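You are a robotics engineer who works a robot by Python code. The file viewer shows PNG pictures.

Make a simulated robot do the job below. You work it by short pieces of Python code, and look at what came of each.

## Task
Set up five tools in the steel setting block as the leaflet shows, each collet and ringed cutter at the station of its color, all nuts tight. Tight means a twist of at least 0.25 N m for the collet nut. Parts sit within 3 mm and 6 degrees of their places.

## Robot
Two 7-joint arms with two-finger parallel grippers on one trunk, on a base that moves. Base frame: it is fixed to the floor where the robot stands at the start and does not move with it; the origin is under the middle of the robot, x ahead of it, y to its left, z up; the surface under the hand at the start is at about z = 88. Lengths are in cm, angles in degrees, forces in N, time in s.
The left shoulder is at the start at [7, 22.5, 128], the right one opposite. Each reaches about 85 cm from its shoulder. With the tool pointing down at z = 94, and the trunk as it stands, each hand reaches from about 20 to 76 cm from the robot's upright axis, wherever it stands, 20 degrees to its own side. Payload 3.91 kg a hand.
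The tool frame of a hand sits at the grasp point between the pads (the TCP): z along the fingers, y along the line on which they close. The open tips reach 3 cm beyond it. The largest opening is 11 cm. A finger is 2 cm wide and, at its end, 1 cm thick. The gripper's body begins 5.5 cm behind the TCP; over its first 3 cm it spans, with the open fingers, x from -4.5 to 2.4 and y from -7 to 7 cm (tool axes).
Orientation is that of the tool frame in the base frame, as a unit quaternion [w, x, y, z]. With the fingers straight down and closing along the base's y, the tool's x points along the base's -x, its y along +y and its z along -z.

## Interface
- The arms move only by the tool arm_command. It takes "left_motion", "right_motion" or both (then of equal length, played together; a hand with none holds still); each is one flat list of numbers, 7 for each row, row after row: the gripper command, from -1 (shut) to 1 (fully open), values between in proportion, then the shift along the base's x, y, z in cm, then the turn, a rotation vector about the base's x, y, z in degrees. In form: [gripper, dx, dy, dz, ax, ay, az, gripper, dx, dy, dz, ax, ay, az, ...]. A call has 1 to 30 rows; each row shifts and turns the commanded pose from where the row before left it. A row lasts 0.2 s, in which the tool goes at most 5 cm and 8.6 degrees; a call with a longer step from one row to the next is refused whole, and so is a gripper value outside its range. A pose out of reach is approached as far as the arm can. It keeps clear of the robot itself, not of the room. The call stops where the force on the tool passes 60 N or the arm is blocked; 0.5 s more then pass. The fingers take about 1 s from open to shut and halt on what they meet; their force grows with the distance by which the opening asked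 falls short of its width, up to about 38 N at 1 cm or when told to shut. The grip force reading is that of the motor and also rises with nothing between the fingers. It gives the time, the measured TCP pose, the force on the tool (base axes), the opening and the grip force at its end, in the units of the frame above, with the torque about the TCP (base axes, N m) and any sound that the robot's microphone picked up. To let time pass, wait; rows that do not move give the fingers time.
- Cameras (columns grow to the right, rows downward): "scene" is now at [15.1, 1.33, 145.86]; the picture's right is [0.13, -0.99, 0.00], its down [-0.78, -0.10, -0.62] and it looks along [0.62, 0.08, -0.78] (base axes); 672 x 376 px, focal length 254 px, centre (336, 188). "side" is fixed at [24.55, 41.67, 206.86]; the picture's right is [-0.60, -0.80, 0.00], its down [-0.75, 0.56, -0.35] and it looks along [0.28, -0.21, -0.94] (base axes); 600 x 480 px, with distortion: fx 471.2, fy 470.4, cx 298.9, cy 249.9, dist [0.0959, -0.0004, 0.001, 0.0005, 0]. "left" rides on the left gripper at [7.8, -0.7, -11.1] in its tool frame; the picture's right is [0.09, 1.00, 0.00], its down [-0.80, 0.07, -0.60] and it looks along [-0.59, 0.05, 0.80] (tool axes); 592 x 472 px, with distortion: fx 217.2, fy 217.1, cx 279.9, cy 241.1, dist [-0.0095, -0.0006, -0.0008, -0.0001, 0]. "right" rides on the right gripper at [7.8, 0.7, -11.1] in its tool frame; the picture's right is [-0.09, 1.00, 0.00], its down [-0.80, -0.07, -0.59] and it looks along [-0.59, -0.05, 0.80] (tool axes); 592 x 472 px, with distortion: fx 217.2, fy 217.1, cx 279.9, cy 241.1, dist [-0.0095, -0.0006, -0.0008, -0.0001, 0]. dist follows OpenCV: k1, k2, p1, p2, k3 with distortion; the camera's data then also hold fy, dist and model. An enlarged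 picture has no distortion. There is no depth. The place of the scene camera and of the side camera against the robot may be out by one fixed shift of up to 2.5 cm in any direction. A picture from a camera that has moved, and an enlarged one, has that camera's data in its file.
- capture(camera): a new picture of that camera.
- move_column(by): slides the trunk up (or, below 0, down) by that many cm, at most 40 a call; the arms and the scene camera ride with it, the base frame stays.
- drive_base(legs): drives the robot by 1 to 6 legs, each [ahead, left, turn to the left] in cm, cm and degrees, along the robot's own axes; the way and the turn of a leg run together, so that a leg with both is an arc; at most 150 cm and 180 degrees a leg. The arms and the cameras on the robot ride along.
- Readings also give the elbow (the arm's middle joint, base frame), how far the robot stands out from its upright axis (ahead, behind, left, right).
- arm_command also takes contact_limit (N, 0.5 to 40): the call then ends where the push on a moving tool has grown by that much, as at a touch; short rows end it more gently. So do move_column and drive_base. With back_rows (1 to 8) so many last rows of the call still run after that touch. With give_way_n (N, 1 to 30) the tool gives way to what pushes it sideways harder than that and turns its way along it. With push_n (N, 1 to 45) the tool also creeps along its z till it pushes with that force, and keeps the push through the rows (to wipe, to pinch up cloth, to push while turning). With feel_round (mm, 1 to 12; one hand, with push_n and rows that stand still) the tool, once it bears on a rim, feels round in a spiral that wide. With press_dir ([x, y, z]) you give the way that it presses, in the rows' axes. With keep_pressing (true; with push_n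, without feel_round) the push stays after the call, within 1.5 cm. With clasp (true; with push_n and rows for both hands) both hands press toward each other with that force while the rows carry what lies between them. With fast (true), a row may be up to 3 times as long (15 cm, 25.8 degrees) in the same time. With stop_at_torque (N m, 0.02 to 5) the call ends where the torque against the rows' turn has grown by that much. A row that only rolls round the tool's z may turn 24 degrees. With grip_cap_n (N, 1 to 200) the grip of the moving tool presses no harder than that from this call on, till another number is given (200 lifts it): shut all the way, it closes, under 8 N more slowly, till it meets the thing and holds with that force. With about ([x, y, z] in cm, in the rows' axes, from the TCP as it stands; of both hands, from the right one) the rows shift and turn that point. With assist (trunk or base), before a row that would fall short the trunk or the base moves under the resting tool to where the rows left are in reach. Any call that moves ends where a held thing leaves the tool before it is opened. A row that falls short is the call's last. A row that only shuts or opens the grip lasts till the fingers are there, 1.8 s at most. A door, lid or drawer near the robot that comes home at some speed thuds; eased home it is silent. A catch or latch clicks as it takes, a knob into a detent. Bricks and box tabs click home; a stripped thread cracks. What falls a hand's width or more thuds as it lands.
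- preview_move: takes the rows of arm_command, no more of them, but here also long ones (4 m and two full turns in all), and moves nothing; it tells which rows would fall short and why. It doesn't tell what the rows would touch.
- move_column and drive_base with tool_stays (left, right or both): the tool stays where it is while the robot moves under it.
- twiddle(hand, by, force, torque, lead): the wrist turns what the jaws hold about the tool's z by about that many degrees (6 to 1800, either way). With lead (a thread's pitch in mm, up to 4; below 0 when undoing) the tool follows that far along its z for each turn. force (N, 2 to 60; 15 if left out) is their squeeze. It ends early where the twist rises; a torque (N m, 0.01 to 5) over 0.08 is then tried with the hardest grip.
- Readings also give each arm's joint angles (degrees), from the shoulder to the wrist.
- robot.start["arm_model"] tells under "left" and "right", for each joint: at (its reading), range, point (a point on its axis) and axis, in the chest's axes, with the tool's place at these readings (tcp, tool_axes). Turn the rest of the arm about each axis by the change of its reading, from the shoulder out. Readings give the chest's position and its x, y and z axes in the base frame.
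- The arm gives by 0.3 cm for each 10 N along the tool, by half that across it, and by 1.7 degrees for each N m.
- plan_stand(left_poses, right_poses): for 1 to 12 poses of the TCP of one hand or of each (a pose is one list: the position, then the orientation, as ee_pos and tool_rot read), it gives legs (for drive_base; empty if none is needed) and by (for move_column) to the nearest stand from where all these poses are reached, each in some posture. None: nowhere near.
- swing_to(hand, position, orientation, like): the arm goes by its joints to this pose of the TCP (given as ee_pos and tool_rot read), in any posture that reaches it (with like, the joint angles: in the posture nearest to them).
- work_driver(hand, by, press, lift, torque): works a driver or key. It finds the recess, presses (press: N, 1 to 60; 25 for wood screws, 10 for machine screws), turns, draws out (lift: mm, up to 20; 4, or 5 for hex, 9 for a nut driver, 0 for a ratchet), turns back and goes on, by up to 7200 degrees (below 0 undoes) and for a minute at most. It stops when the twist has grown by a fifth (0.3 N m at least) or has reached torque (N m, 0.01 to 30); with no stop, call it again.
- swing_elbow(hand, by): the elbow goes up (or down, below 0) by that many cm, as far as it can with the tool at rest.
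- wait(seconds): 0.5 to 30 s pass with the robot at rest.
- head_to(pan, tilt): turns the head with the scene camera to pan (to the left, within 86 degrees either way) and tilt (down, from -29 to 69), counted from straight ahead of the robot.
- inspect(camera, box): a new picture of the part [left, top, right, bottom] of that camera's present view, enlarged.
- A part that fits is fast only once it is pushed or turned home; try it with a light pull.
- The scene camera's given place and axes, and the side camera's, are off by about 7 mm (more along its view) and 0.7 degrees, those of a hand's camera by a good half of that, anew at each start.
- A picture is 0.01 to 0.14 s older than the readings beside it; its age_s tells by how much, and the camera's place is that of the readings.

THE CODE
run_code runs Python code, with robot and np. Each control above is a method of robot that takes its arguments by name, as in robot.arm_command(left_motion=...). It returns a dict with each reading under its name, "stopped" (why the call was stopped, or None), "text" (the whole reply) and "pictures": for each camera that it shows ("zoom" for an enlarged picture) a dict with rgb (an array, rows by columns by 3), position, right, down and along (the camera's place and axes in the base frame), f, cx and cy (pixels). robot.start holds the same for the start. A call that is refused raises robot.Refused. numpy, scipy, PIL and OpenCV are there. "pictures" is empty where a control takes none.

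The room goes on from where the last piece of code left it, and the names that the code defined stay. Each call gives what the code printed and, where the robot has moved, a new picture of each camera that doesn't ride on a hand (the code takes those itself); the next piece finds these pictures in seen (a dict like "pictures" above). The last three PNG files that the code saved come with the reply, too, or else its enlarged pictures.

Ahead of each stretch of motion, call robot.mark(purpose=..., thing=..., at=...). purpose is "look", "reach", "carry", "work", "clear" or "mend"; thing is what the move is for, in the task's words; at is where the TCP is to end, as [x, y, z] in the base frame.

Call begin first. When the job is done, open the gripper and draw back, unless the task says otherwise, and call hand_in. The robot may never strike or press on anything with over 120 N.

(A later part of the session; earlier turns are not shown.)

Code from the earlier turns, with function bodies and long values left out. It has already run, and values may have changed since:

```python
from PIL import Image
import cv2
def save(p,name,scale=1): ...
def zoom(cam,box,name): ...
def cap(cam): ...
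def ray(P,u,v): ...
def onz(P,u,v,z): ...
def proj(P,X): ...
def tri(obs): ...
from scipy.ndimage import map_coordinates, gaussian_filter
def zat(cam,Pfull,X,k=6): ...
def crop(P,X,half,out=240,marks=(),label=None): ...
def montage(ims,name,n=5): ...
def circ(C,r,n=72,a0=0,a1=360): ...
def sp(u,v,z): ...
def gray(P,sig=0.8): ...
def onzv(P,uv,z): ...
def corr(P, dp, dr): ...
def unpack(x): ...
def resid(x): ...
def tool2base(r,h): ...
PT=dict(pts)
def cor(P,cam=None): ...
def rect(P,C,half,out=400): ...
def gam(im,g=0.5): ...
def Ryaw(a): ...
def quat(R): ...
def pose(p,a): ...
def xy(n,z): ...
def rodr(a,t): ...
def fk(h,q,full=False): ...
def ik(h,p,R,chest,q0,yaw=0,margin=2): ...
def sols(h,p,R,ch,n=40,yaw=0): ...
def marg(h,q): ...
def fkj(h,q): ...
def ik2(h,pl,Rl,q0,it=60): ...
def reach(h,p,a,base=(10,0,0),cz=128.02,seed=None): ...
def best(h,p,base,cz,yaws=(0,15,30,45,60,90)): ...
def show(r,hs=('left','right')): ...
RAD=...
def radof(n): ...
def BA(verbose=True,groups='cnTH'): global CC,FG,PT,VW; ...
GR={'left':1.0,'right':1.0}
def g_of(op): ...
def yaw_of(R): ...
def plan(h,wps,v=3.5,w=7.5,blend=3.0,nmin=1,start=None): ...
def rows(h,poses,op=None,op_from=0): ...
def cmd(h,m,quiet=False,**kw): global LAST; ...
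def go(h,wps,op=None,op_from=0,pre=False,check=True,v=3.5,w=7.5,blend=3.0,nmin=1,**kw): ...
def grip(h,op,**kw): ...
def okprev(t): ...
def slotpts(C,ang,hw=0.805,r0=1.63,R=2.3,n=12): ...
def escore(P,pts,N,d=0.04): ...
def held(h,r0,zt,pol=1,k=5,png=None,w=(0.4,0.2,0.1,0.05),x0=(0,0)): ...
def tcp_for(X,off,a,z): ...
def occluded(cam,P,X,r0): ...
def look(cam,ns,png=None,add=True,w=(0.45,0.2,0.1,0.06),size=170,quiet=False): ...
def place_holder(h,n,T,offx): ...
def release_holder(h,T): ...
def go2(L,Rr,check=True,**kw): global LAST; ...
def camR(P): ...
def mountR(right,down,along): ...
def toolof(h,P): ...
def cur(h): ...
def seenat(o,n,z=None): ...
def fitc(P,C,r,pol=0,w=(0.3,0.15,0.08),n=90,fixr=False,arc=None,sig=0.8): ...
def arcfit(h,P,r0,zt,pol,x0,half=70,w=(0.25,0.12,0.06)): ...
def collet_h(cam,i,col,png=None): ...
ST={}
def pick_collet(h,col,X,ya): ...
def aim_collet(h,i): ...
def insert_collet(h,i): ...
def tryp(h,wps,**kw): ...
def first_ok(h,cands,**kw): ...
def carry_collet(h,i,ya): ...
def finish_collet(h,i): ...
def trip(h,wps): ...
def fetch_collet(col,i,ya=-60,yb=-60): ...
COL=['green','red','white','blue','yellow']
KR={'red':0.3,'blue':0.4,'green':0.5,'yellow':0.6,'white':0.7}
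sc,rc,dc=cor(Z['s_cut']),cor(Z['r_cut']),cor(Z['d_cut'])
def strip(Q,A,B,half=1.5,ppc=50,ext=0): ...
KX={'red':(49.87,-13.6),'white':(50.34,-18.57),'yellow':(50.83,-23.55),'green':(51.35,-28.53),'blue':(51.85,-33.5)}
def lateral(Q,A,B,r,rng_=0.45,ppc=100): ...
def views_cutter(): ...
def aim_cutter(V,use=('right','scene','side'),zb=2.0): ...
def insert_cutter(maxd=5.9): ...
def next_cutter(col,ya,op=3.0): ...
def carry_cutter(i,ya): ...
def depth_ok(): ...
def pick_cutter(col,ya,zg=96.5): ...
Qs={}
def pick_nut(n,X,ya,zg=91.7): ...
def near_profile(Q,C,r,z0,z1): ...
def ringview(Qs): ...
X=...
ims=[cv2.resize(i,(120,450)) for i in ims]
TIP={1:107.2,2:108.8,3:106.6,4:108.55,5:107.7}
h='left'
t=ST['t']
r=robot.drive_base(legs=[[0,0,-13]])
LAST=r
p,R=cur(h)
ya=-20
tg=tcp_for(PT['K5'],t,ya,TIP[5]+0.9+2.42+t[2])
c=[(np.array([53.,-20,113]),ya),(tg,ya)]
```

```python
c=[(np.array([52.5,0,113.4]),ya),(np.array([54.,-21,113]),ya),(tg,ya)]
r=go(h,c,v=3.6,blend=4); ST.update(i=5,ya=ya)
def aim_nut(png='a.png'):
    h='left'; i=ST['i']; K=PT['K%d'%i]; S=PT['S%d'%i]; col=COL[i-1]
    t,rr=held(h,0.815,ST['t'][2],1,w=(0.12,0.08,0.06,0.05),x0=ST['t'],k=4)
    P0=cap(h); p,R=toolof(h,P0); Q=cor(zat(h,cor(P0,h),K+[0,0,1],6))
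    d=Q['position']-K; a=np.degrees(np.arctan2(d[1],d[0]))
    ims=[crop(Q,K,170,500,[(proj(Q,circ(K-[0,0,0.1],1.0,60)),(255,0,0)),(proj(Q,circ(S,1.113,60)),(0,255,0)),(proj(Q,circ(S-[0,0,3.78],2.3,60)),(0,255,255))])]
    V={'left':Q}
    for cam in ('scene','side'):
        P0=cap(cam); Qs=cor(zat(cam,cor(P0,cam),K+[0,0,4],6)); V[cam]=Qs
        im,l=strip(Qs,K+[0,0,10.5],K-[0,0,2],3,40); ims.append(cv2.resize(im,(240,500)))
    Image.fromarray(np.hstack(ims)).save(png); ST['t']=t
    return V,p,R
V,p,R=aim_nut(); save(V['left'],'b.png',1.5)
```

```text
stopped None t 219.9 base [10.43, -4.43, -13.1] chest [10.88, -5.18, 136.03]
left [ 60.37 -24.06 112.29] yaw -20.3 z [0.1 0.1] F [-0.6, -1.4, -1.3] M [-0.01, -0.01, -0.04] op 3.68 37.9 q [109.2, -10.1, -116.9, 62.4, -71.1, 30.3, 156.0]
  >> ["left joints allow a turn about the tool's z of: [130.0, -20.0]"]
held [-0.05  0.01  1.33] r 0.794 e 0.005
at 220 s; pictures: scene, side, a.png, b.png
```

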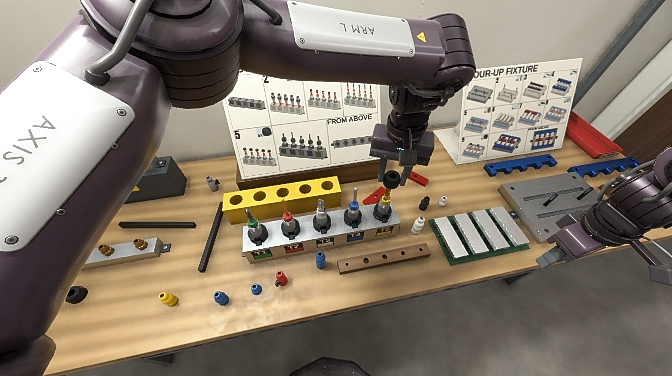

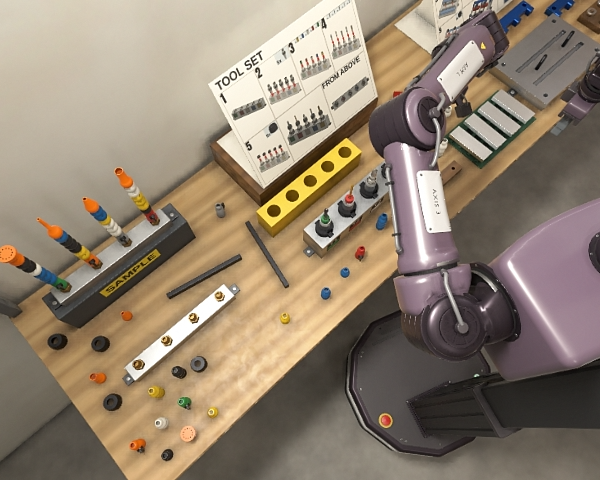

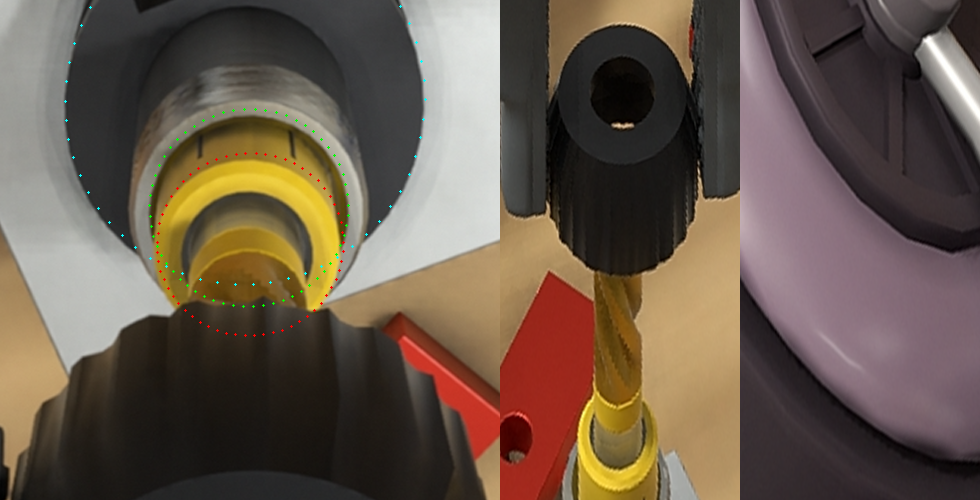

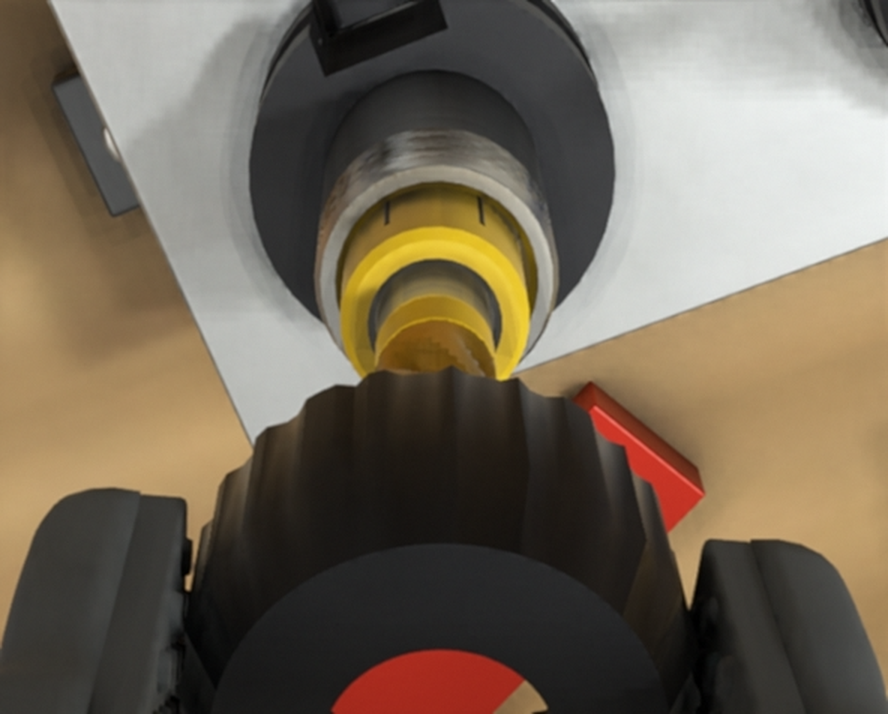

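```python
ST['t']=np.array([-0.02,0,1.33])
def solve_nut(V,p,R):
    i=ST['i']; K=PT['K%d'%i]; col=COL[i-1]; t=ST['t']; Q=V['left']
    d=Q['position']-K; a=np.degrees(np.arctan2(d[1],d[0]))
    C,r_,e,E=fitc(Q,K,*RAD['K%d'%i],w=(0.25,0.12,0.06,0.04),fixr=True,arc=(a-90,a+90))
    N=p+R@t; print('hand view: collet',C-K,'e %.3f'%e,' nut-collet',(N-C)[:2],'tool tilt',R[:2,2]*57.3)
    ims=[crop(Q,C,110,400,[(proj(Q,circ(C,RAD['K%d'%i][0],60)),(255,0,0))])]
    out=[]
    for cam in ('scene','side'):
        Qs=V[cam]; d=Qs['position']-K; a=np.degrees(np.arctan2(d[1],d[0]))
        try:
            Cs,_,es,E=fitc(Qs,K,*RAD['K%d'%i],w=(0.3,0.15,0.07,0.05),fixr=True,arc=(a-100,a+100))
            Ns,rn,en,E=fitc(Qs,np.array([Cs[0],Cs[1],N[2]]),0.815,1,w=(0.3,0.15,0.07,0.05),fixr=True)
            ck,l,q,im=lateral(Qs,Cs+[0,0,3.6],Cs+[0,0,1.2],KR[col],rng_=0.25)
            print(cam,'nut-collet',(Ns-Cs)[:2],'e %.3f %.3f'%(es,en),'lateral: nut %.3f cutter %.3f (q %.1f) hand-view says %.3f'%((Ns-Cs)@l,ck,q,(N-C)@l),l)
            ims.append(crop(Qs,(Ns+Cs)/2,5*Qs['f']/np.linalg.norm(d),400,[(proj(Qs,circ(Cs,RAD['K%d'%i][0],30)),(255,0,0)),(proj(Qs,circ(Ns,0.815,30)),(0,255,0))]))
        except Exception as ex: print(cam,ex)
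    montage(ims,'a.png',len(ims)); ST['C']=C
solve_nut(V,p,R)
```

```text
hand view: collet [ 0.06 -0.06  0.  ] e 0.002  nut-collet [-0.09 -0.07] tool tilt [ 0.05 -0.06]
scene nut-collet [-0.06 -0.1 ] e 0.008 0.010 lateral: nut 0.114 cutter -0.010 (q 2.5) hand-view says 0.097 [-0.42 -0.91 -0.  ]
side nut-collet [ 0.23 -0.04] e 0.025 0.029 lateral: nut -0.186 cutter -0.175 (q 1.5) hand-view says 0.109 [-0.87 -0.49 -0.  ]
at 220 s; pictures: a.png
```

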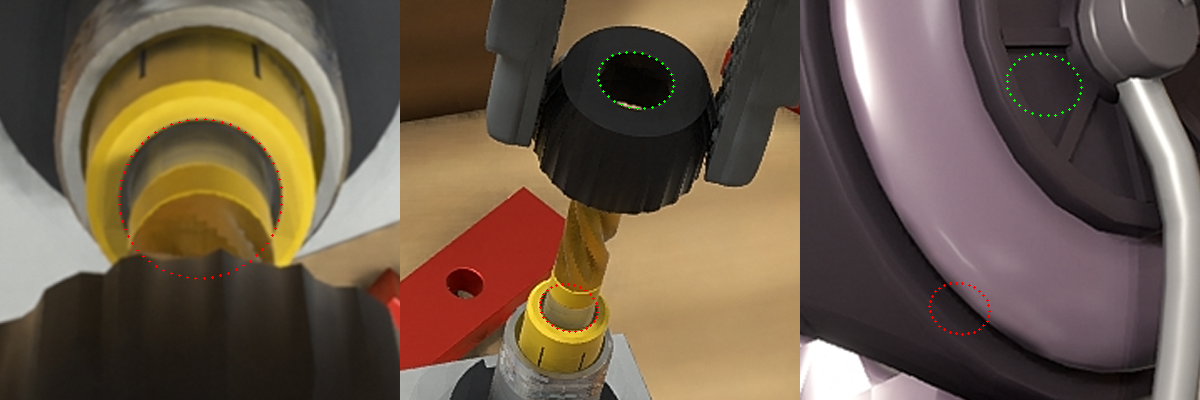

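```python
def lower_nut():
    h='left'; t=ST['t']; ya=ST['ya']; i=ST['i']; S=PT['S%d'%i]; p,R=cur(h)
    z0=S[2]+2.42+t[2]
    tg=tcp_for(ST['C'],t,ya,z0)
    r=go(h,[(np.array([tg[0],tg[1],p[2]-1.2]),ya),(tg-[0,0,1.0],ya)],v=0.48,blend=0.3,contact_limit=6,check=False)
    p,R=cur(h); print('nut bottom below holder top',z0-p[2])
    P0=cap(h); P=zat(h,cor(P0,h),p+R@[0,0,1.5],3.5); save(P,'b.png',1.2)
    Qs=cor(zat('scene',cor(cap('scene'),'scene'),S+[0,0,2],6)); Image.fromarray(crop(Qs,S+[0,0,1],140,560)).save('a.png')
    return z0-p[2]
lower_nut()
```

```text
stopped stopped in row 19 (left hand): the force on the tool changed by as much as was asked; the commanded pose now lies on the row's line, as far along as the tool got t 224.2 base [10.43, -4.43, -13.1] chest [10.9, -5.1, 135.86]
left [ 60.51 -24.1  104.47] yaw -20.0 z [ 0.2 -0. ] F [0.3, 2.6, -0.9] M [0.04, 0.0, 0.04] op 3.68 38.2 q [99.0, -11.0, -118.0, 58.6, -68.2, 22.5, 154.8]
  >> ["left joints allow a turn about the tool's z of: [120.0, -30.0]", "stopped in row 19 (left hand): the force on the tool changed by as much as was asked; the commanded pose now lies on the row's line, as far along as the tool got"]
nut bottom below holder top 0.3553718519025324
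at 224 s; pictures: scene, side, b.png, a.png
```

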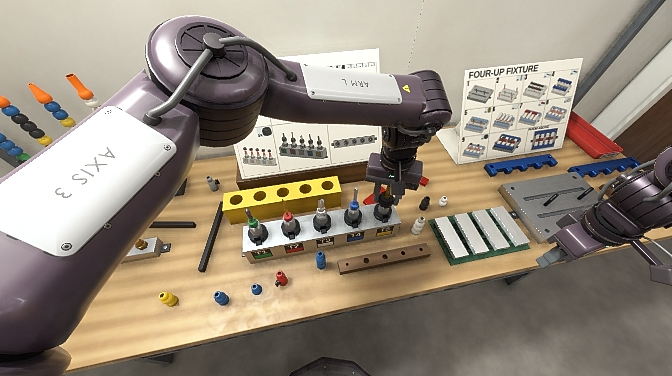

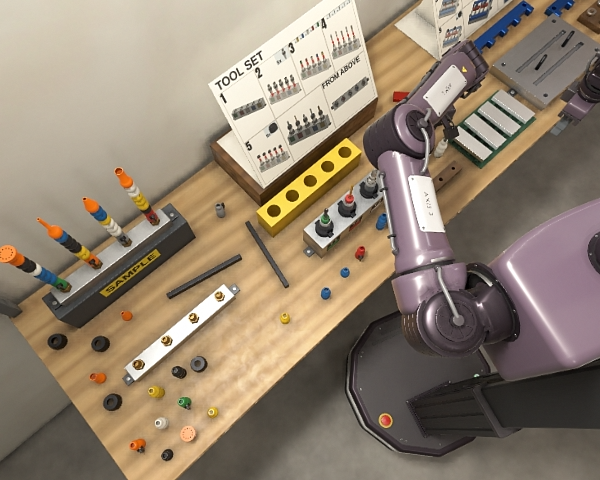

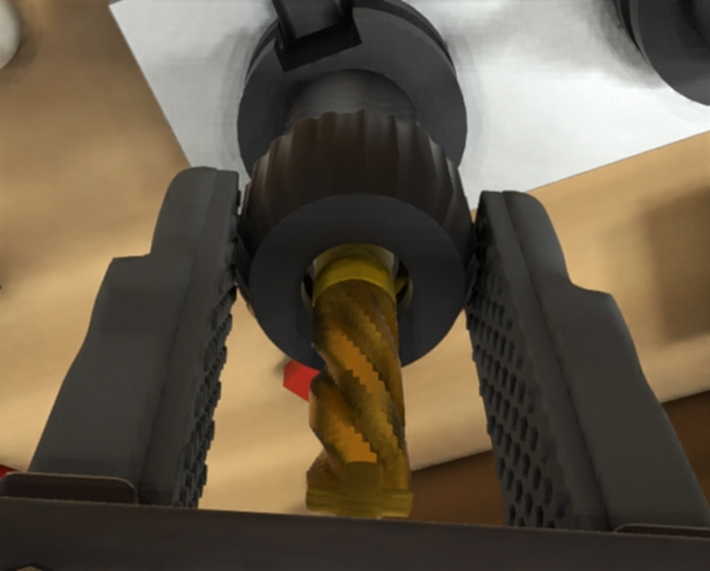

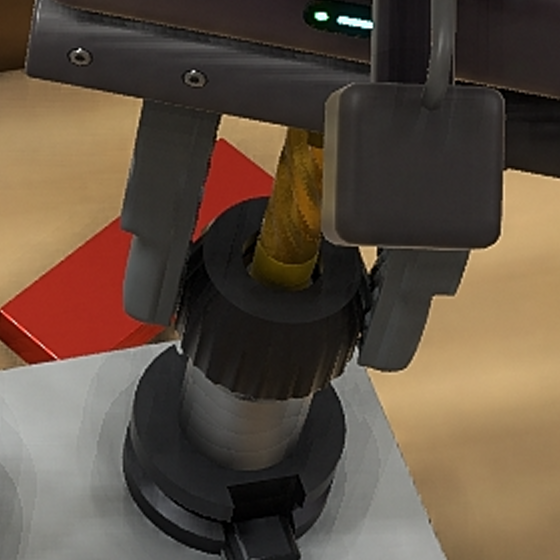

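```python
def rollrows(g,deg,step=20,lead=0.15):
    n=int(np.ceil(abs(deg)/step)); d=deg/n
    p,R=cur('left'); ax=R[:,2]
    return [float(x) for x in [g,*(np.array([0,0,-1.])*lead*d/360),*(np.array([0,0,-1.])*d)]*n]
for deg in (120,200,300):
    print(deg,robot.preview_move(left_motion=rollrows(-1,deg))['text'])
```

```text
120 every row is in reach
200 every row is in reach
300 every row is in reach
at 224 s; pictures: scene, side
```

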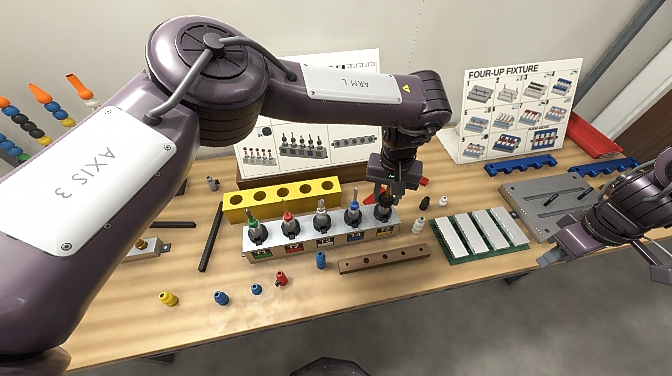

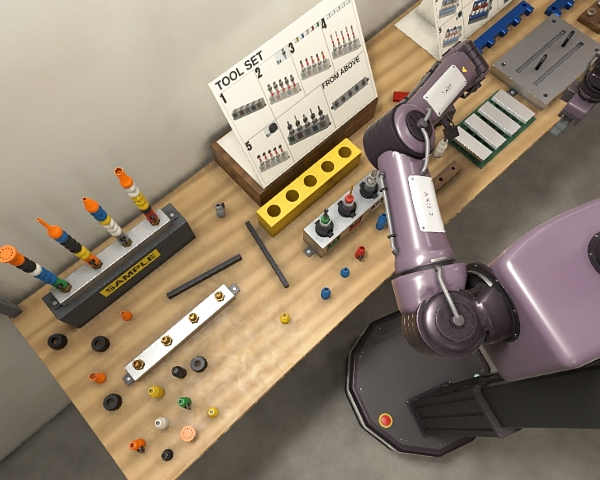

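```python
def nut_gap(i,cam='scene'):
    S=PT['S%d'%i]; Q=cor(zat(cam,cor(cap(cam),cam),S,6))
    im=near_profile(Q,S,1.33,S[2]-4.6,S[2]+2.4); g=gaussian_filter(im[:,18:42].astype(float).mean((1,2)),3); dg=np.gradient(g)
    lo=np.argmin(dg[520:680])+520; hi=np.argmax(dg[200:lo-40])+200
    d=Q['position']-S; tn=np.linalg.norm(d[:2])/d[2]
    gap=(lo-hi)/100+(1.86-1.33)/tn
    im=cv2.resize(im,(120,700)); im[lo,:40]=(255,0,0); im[hi,:40]=(255,0,0)
    return round(gap,2),im
g0,im0=nut_gap(5); print('gap nut-flange',g0)
def twid(by,**kw):
    global LAST
    r=robot.twiddle(hand='left',by=by,**kw); LAST=r; GR['left']=g_of(r['left_opening']); show(r,('left',))
    print([l for l in r['text'].split('\n') if not any(l.startswith(k) for k in ('time','left_','right_','trunk travel','robot x','stands out','chest','head pan'))])
    return r
p,R=cur('left')
robot.mark(purpose='work',thing='tighten the collet nut at T5',at=[float(x) for x in p-[0,0,0.4]])
r=twid(720,force=25,torque=0.4,lead=1.5)
g1,im1=nut_gap(5); print('gap',g1); montage([im0,im1],'a.png',2)
p,R=cur('left'); P0=cap('left'); P=zat('left',cor(P0,'left'),p+R@[0,0,1.5],3.5); save(P,'b.png',1.2)
```

```text
gap nut-flange 3.23
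stopped None t 287.4 base [10.43, -4.43, -13.1] chest [10.88, -5.17, 136.17]
left [ 60.35 -24.16 104.67] yaw -121.0 z [-0.3 -0.2] F [-0.5, -0.6, 0.6] M [0.0, 0.01, -0.02] op 5.68 0.0 q [90.5, -9.0, -103.3, 52.9, -79.2, 8.7, 44.6]
['fingers rolled: 521.0', 'strokes: 9']
gap 2.48
at 287 s; pictures: scene, side, a.png, b.png
```

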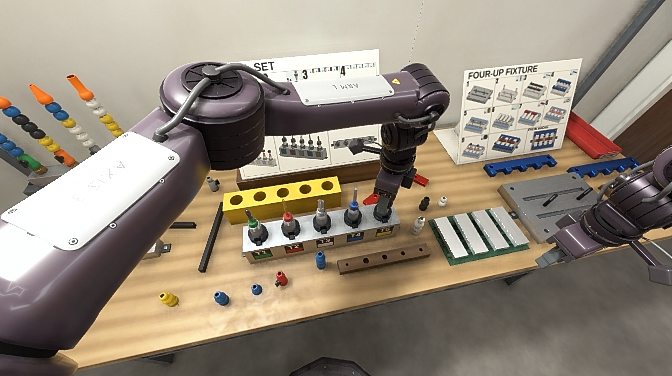

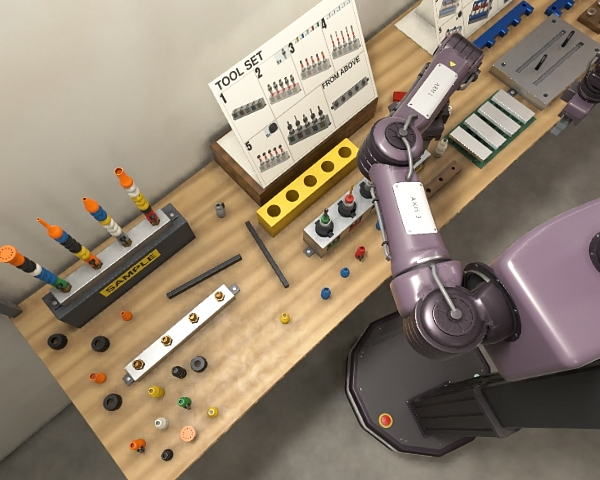

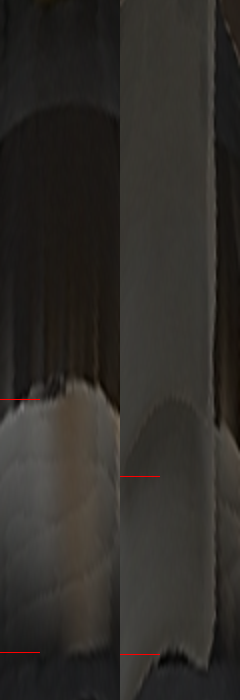

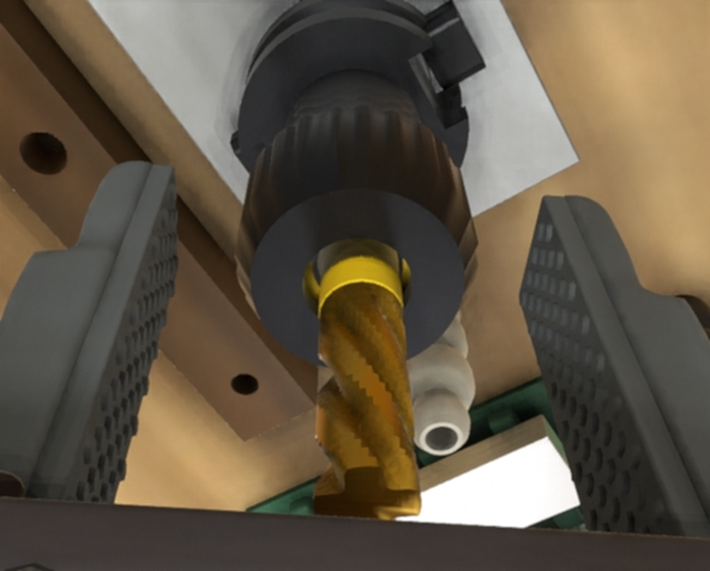

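```python
print(r['text'])
def axis_z(Q,Cfit,A):
    o_,d_=ray(Q,*proj(Q,Cfit)); s_=((A-o_)[:2]@d_[:2])/(d_[:2]@d_[:2]); return (o_+s_*d_)[2]
def nut_z(i,cam='left',png=None,z0=0.7,P=None):
    K=PT['K%d'%i]; S=PT['S%d'%i]
    Q=cor(P or zat(cam,cor(cap(cam),cam),K-[0,0,1],4.5 if cam=='left' else 6)); d=Q['position']-K; a=np.degrees(np.arctan2(d[1],d[0]))
    F,_,ef,E=fitc(Q,S-[0,0,3.78],2.3,0,w=(0.15,0.08,0.05),fixr=True,arc=(a-80,a+80))
    N,_,en,E=fitc(Q,K+[0,0,z0],0.815,-1,w=(0.3,0.15,0.07,0.04),fixr=True,arc=(a-80,a+80))
    z=axis_z(Q,N,F); print('nut top above collet top %.2f'%(z-K[2]),'e %.3f %.3f'%(ef,en),(F-S)[:2])
    im=gam(crop(Q,K-[0,0,1.5],3.6*Q['f']/np.linalg.norm(d),600,[(proj(Q,circ(F,2.3,60)),(255,0,0)),(proj(Q,circ(N,0.815,40)),(0,255,0))]),0.7)
    if png: Image.fromarray(im).save(png)
    return z-K[2]
nut_z(5,png='a.png')
Qs=cor(zat('scene',cor(cap('scene'),'scene'),PT['S5']+[0,0,2],6)); Image.fromarray(crop(Qs,PT['S5']+[0,0,1],140,560)).save('b.png')
Qs=cor(zat('right',cor(cap('right'),'right'),PT['S5']+[0,0,2],6)); save(Qs,'c.png')
```

```text
time: 287.4
left_ee_pos: [60.35, -24.16, 104.67]
left_tool_rot: [0.0, 0.87, 0.492, -0.003]
left_force: [-0.5, -0.6, 0.6]
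left_mean force: [0.2, 0.17, -0.47]
left_moment: [0.0, 0.01, -0.02]
left_opening: 5.68
left_finger_force: 0.0
left_joint angles: [90.5, -9.0, -103.3, 52.9, -79.2, 8.7, 44.6]
left_elbow: [49.44, 2.83, 136.04]
right_ee_pos: [41.63, -54.35, 104.95]
right_tool_rot: [0.003, -0.106, 0.994, 0.003]
right_force: [-1.0, 0.9, 0.4]
right_mean force: [0.01, -0.23, 0.02]
right_moment: [0.0, 0.0, 0.0]
right_opening: 3.17
right_finger_force: 0.1
right_joint angles: [115.9, 76.6, -128.6, 104.9, -75.1, 2.3, 91.6]
right_elbow: [13.99, -58.07, 138.81]
trunk travel left (down, up): [-85.5, 8.5]
robot x, y, heading: [10.43, -4.43, -13.1]
stands out: [59.2, 26.5, 28.5, 58.6]
chest position: [10.88, -5.17, 136.17]
chest axes: [[0.9746, -0.2237, -0.0042], [0.2238, 0.9746, 0.0025], [0.0035, -0.0033, 1.0]]
head pan, tilt: [7.5, 51.4]
fingers rolled: 521.0
strokes: 9
nut top above collet top 1.30 e 0.008 0.013 [-0.01  0.1 ]
at 287 s; pictures: a.png, b.png, c.png
```

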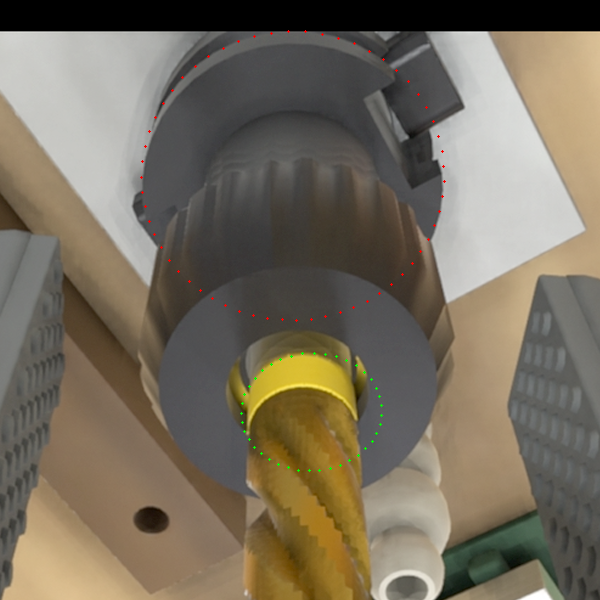

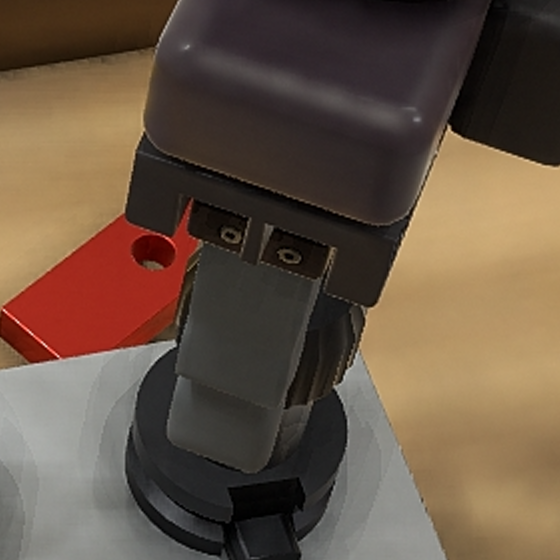

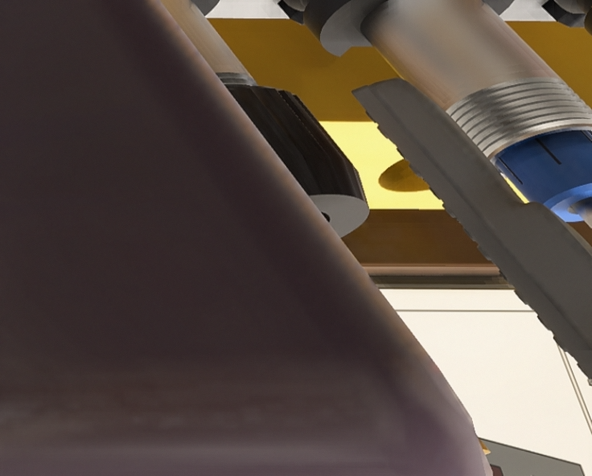

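```python
def nut_meas(i,png=None,zguess=0.55):
    """nut top relative to the ring's top edge and the tool, from the left camera"""
    K=PT['K%d'%i]; S=PT['S%d'%i]; P0=cap('left'); p,R=toolof('left',P0)
    Q=cor(zat('left',cor(P0,'left'),K+[0,0,0.6],5)); d=Q['position']-K; a=np.degrees(np.arctan2(d[1],d[0]))
    N,rn,en,E=fitc(Q,K+[0,0,zguess],1.6,0,w=(0.25,0.12,0.06),arc=(a-150,a+150),n=120)
    # depth from the known radius of the top face
    dist=np.linalg.norm(N-Q['position']); N2=Q['position']+(N-Q['position'])*RN/rn
    t=R.T@(N2-p); print('nut top r %.3f e %.3f'%(rn,en),'z-K %.2f'%(N2[2]-K[2]),'in tool',t,'(at guessed z)',R.T@(N-p))
    if png: Image.fromarray(gam(crop(Q,N,220,600,[(proj(Q,circ(N,rn,60)),(255,0,0))]),0.7)).save(png)
    return t,N2,Q
RN=1.6
# radius of the top face from the nut on the bench
Pn=zat('scene',cor(cap('scene'),'scene'),PT['n4'],6)
t,N,Q=nut_meas(5,'a.png')
print(PT['K5'],cur('left')[0])
```

```text
nut top r 1.616 e 0.002 z-K 0.66 in tool [0.04 0.01 1.37] (at guessed z) [-0.03  0.02  1.48]
[ 60.55 -24.13 102.56] [ 60.45 -24.17 104.59]
at 287 s; pictures: a.png
```

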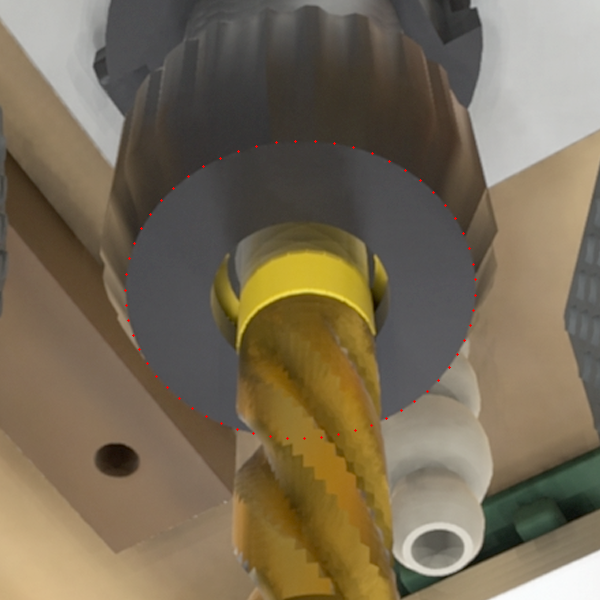

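```python
def stroke(deg,step=16,stop=0.15,cap_=14):
    r=cmd('left',[-1.0,0,0,0,0,0,0]+rollrows(-1,deg,step),stop_at_torque=stop,grip_cap_n=cap_)
    return r
print(robot.preview_move(left_motion=rollrows(-1,200,16))['text'])
r=stroke(200)
```

```text
every row is in reach
stopped None t 292.9 base [10.43, -4.43, -13.1] chest [10.86, -5.14, 135.62]
left [ 60.42 -23.99 104.34] yaw 39.0 z [0.5 0.3] F [0.7, 0.8, 2.4] M [-0.03, -0.05, 0.03] op 3.73 11.3 q [104.5, -13.2, -127.0, 62.5, -59.1, 29.6, -138.6]
  >> ["left joints allow a turn about the tool's z of: [50.0, -330.0]"]
at 293 s; pictures: scene, side
```

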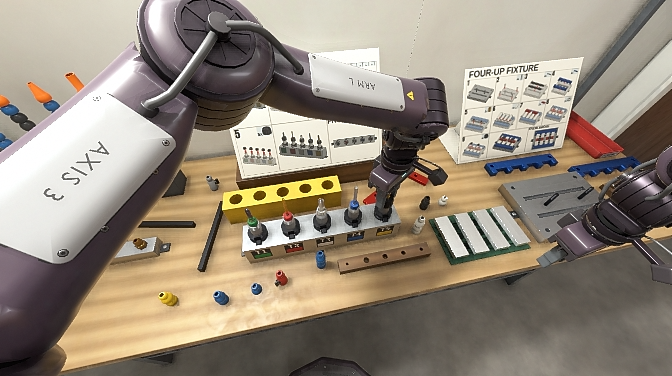

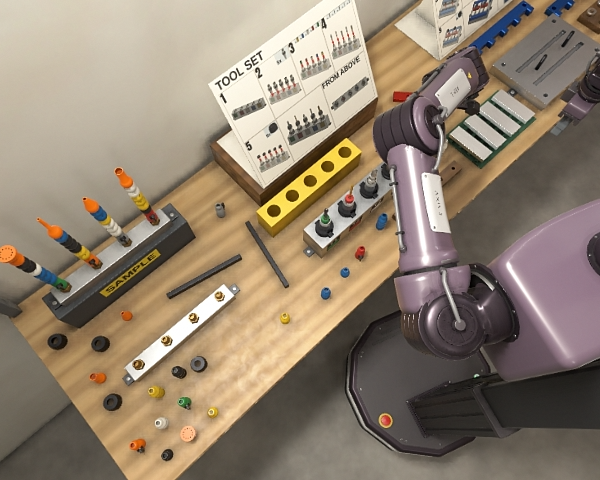

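```python
def unwind(deg,op=5.2):
    g=g_of(op); return cmd('left',[g,0,0,0,0,0,0]+rollrows(g,-deg,22,lead=0),quiet=False)
r=unwind(300)
t,N,Q=nut_meas(5,'a.png',0.5)
assert np.linalg.norm(t[:2])<0.2
r=stroke(300)
```

```text
stopped None t 296.9 base [10.43, -4.43, -13.1] chest [10.91, -5.11, 135.75]
left [ 60.5  -24.14 104.47] yaw -20.5 z [ 0.3 -0.1] F [-0.5, 0.1, -0.4] M [-0.01, -0.01, -0.03] op 5.24 0.0 q [92.8, -9.4, -107.0, 54.5, -76.9, 11.9, 147.4]
  >> ["left joints allow a turn about the tool's z of: [180.0, -30.0]"]
nut top r 1.603 e 0.003 z-K 0.52 in tool [0.09 0.02 1.34] (at guessed z) [0.07 0.02 1.36]
stopped None t 302.6 base [10.43, -4.43, -13.1] chest [10.72, -5.2, 135.83]
left [ 60.39 -24.01 104.27] yaw 39.0 z [0.7 0.4] F [-1.1, 2.3, 3.3] M [0.04, -0.04, 0.04] op 3.7 11.9 q [104.8, -13.7, -128.3, 62.6, -57.6, 30.4, -137.6]
  >> ["left joints allow a turn about the tool's z of: [50.0, -330.0]"]
at 303 s; pictures: scene, side, a.png
```

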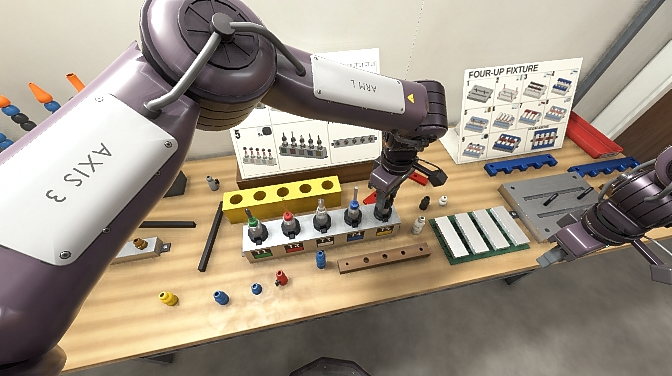

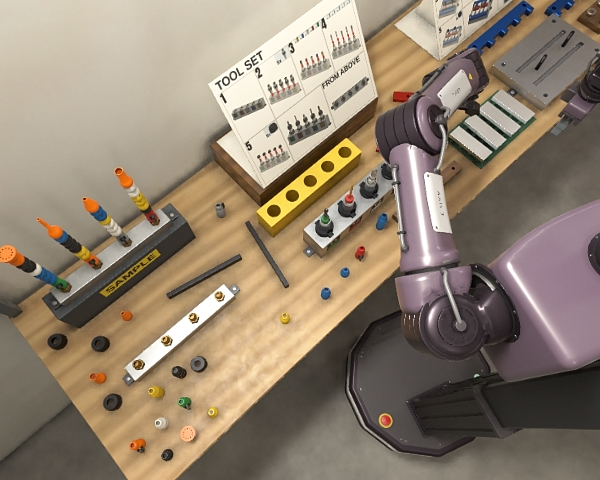

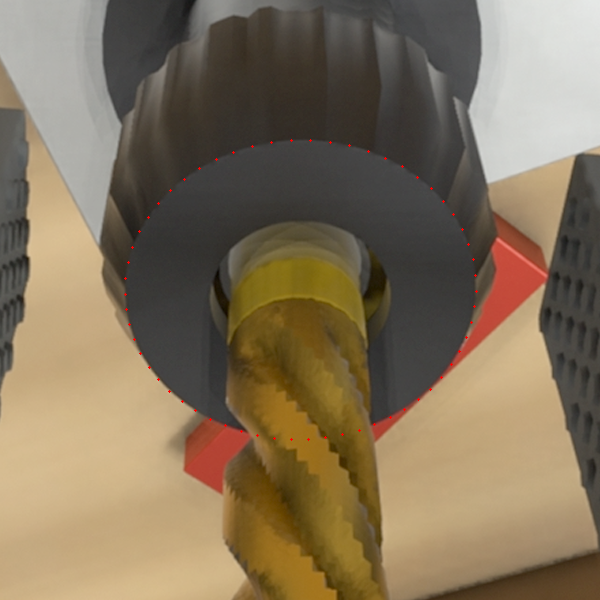

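```python
r=unwind(300)
t,N,Q=nut_meas(5,'a.png',0.4)
assert np.linalg.norm(t[:2])<0.2
r=stroke(300)
```

```text
stopped None t 307.1 base [10.43, -4.43, -13.1] chest [10.87, -5.1, 135.54]
left [ 60.35 -23.99 104.31] yaw -20.8 z [ 0.3 -0.1] F [0.6, 0.0, 0.4] M [-0.03, -0.01, -0.01] op 5.2 0.1 q [93.5, -9.1, -107.9, 55.6, -76.2, 12.7, 147.9]
  >> ["left joints allow a turn about the tool's z of: [170.0, -30.0]"]
nut top r 1.619 e 0.006 z-K 0.54 in tool [-0.04  0.01  1.36] (at guessed z) [-0.13  0.02  1.5 ]
stopped stopped in row 7 (left hand): the torque grew by the amount asked; the commanded pose is now the measured one t 310.1 base [10.43, -4.44, -13.1] chest [10.81, -5.17, 136.05]
left [ 60.36 -24.27 104.25] yaw -85.7 z [-0.3 -0.5] F [0.5, -1.3, 0.1] M [0.02, -0.03, -0.07] op 3.74 13.6 q [99.6, -11.3, -120.2, 59.2, -65.7, 24.2, 90.5]
  >> ["left joints allow a turn about the tool's z of: [110.0, -90.0]", 'stopped in row 7 (left hand): the torque grew by the amount asked; the commanded pose is now the measured one']
at 310 s; pictures: scene, side, a.png
```

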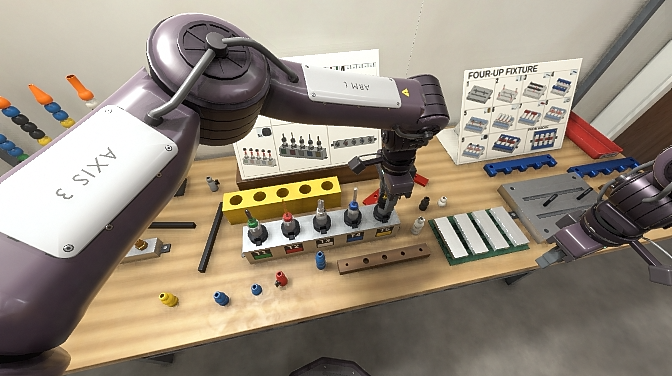

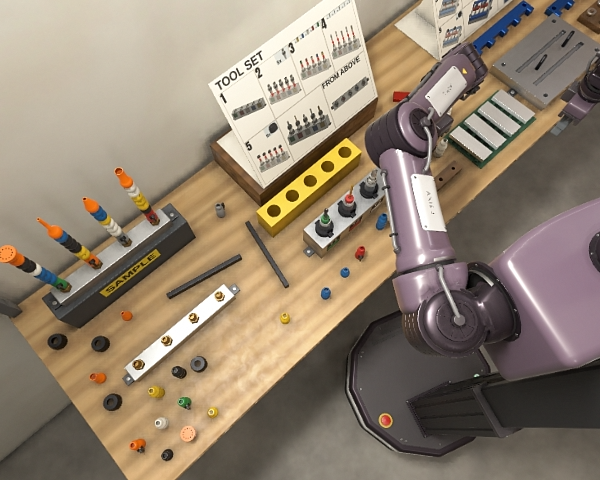

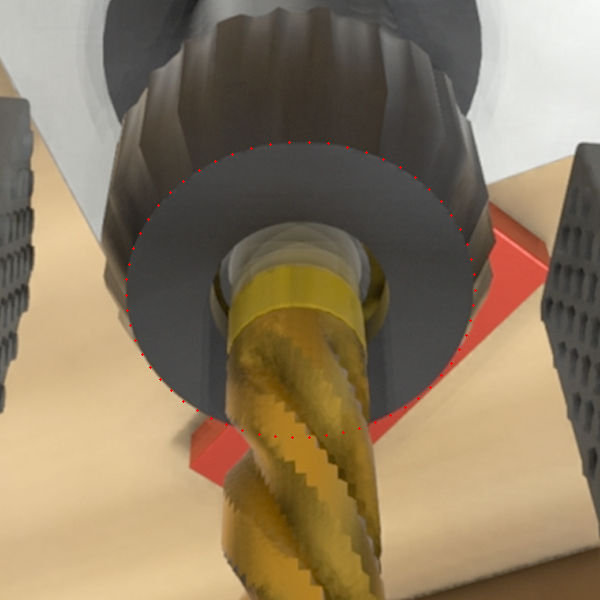

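```python
y_a=yaw_of(cur('left')[1])
r=cmd('left',[-1.0,0,0,0,0,0,0]*3+rollrows(-1,40,1.6),stop_at_torque=0.42,grip_cap_n=200)
print('turned',y_a-yaw_of(cur('left')[1])); print(r['text'][:420])
```

```text
stopped stopped in row 9 (left hand): the torque grew by the amount asked; the commanded pose is now the measured one t 313.0 base [10.43, -4.43, -13.1] chest [10.82, -5.19, 136.05]
left [ 60.34 -24.25 104.26] yaw -93.2 z [-0.2 -0.3] F [2.0, -2.6, -0.5] M [-0.06, 0.02, 0.05] op 3.63 35.9 q [100.3, -11.6, -121.4, 59.7, -64.6, 25.2, 84.0]
  >> ["left joints allow a turn about the tool's z of: [110.0, -100.0]", 'stopped in row 9 (left hand): the torque grew by the amount asked; the commanded pose is now the measured one']
turned 7.517779517290677
time: 313.0
left_ee_pos: [60.34, -24.25, 104.26]
left_tool_rot: [0.001, 0.727, 0.687, -0.003]
left_force: [2.0, -2.6, -0.5]
left_moment: [-0.06, 0.02, 0.05]
left_opening: 3.63
left_finger_force: 35.9
left_joint angles: [100.3, -11.6, -121.4, 59.7, -64.6, 25.2, 84.0]
left_elbow: [48.6, 1.53, 140.23]
right_ee_pos: [41.67, -54.34, 104.95]
right_tool_rot: [0.002, -0.106, 0.994, 0.003]
right_force: [0.3, 1.0, -0.4]
right_
at 313 s; pictures: scene, side
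```

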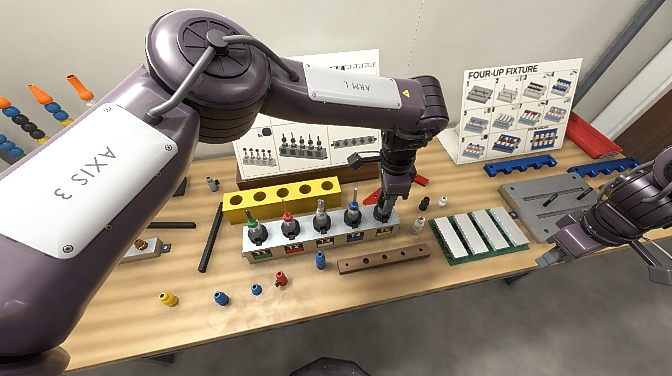

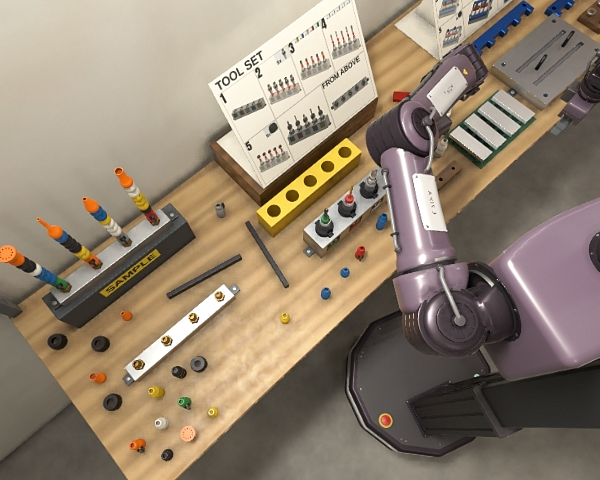

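```python
y_a=yaw_of(cur('left')[1])
r=cmd('left',rollrows(-1,1.0,0.5,lead=0)+[-1.0,0,0,0,0,0,0]*3)
print('turned',y_a-yaw_of(cur('left')[1])); print([l for l in r['text'].split('\n') if 'left_m' in l])
```

```text
stopped None t 314.0 base [10.43, -4.43, -13.1] chest [10.82, -5.12, 136.18]
left [ 60.34 -24.28 104.25] yaw -93.7 z [-0.3 -0.3] F [-0.8, -1.9, 0.0] M [-0.01, -0.03, 0.2] op 3.63 36.4 q [100.2, -11.8, -121.7, 59.3, -64.6, 25.6, 83.4]
  >> ["left joints allow a turn about the tool's z of: [110.0, -100.0]"]
turned 0.4260764874298104
['left_mean force: [-0.13, -1.24, -0.05]', 'left_moment: [-0.01, -0.03, 0.2]']
at 314 s; pictures: scene, side
```

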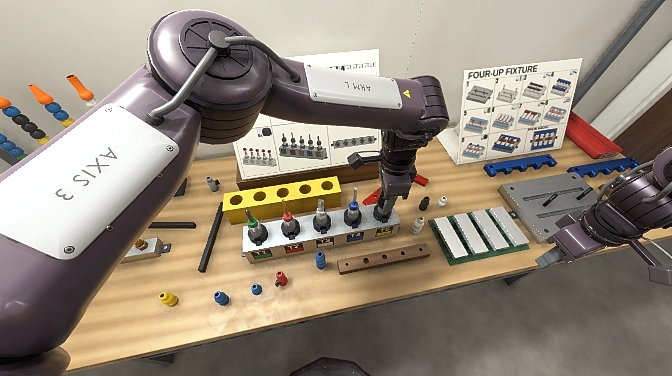

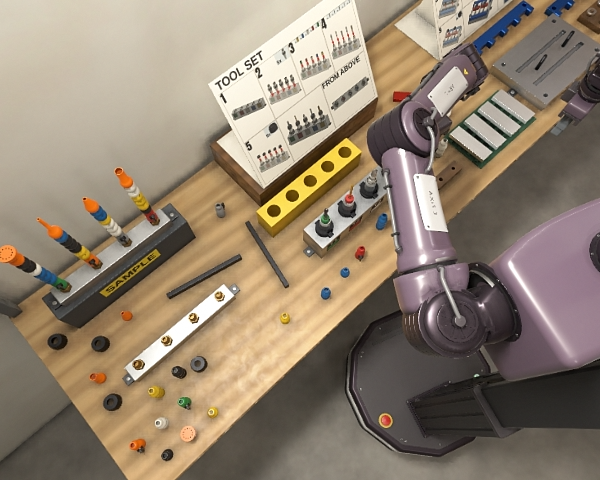

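```python
y_a=yaw_of(cur('left')[1])
r=cmd('left',rollrows(-1,1.5,0.5,lead=0)+[-1.0,0,0,0,0,0,0]*3)
print('turned',y_a-yaw_of(cur('left')[1])); print([l for l in r['text'].split('\n') if 'left_m' in l])
```

```text
stopped None t 315.3 base [10.43, -4.43, -13.1] chest [10.86, -5.12, 136.18]
left [ 60.34 -24.28 104.25] yaw -94.9 z [-0.3 -0.2] F [1.6, -1.1, 0.1] M [-0.03, 0.18, 0.31] op 3.63 35.8 q [100.4, -11.9, -121.8, 59.5, -64.4, 25.7, 82.4]
  >> ["left joints allow a turn about the tool's z of: [110.0, -100.0]"]
turned 1.260539376099132
['left_mean force: [0.11, -1.31, 0.07]', 'left_moment: [-0.03, 0.18, 0.31]']
at 315 s; pictures: scene, side
```

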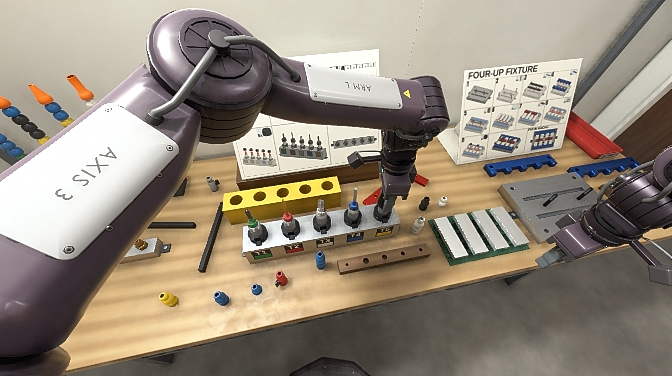

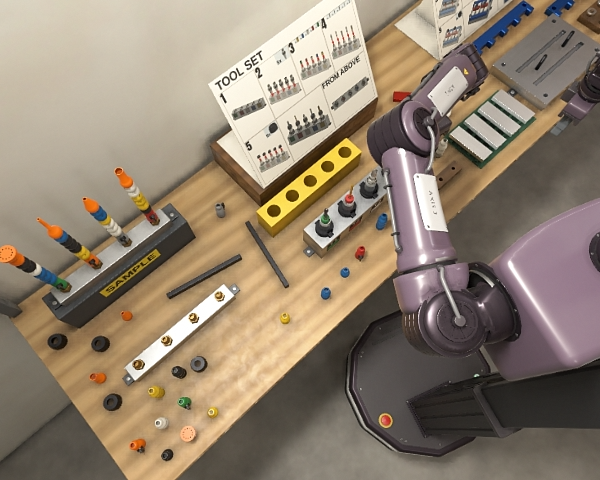

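```python
y_a=yaw_of(cur('left')[1])
r=cmd('left',rollrows(-1,2.0,0.7,lead=0)+[-1.0,0,0,0,0,0,0]*3)
print('turned',y_a-yaw_of(cur('left')[1])); print([l for l in r['text'].split('\n') if 'left_m' in l])
t,N,Q=nut_meas(5,'a.png',0.45)
```

```text
stopped None t 316.6 base [10.42, -4.43, -13.1] chest [10.79, -5.09, 136.18]
left [ 60.34 -24.27 104.26] yaw -97.0 z [-0.3 -0.2] F [-2.1, -0.3, 0.1] M [-0.07, -0.01, 0.4] op 3.63 36.4 q [100.5, -11.9, -122.2, 59.5, -64.0, 26.1, 80.5]
  >> ["left joints allow a turn about the tool's z of: [100.0, -110.0]"]
turned 2.0520015345990714
['left_mean force: [-2.03, -0.48, 0.56]', 'left_moment: [-0.07, -0.01, 0.4]']
nut top r 1.584 e 0.002 z-K 0.33 in tool [ 0.11 -0.01  1.34] (at guessed z) [ 0.18 -0.02  1.22]
at 317 s; pictures: scene, side, a.png
```

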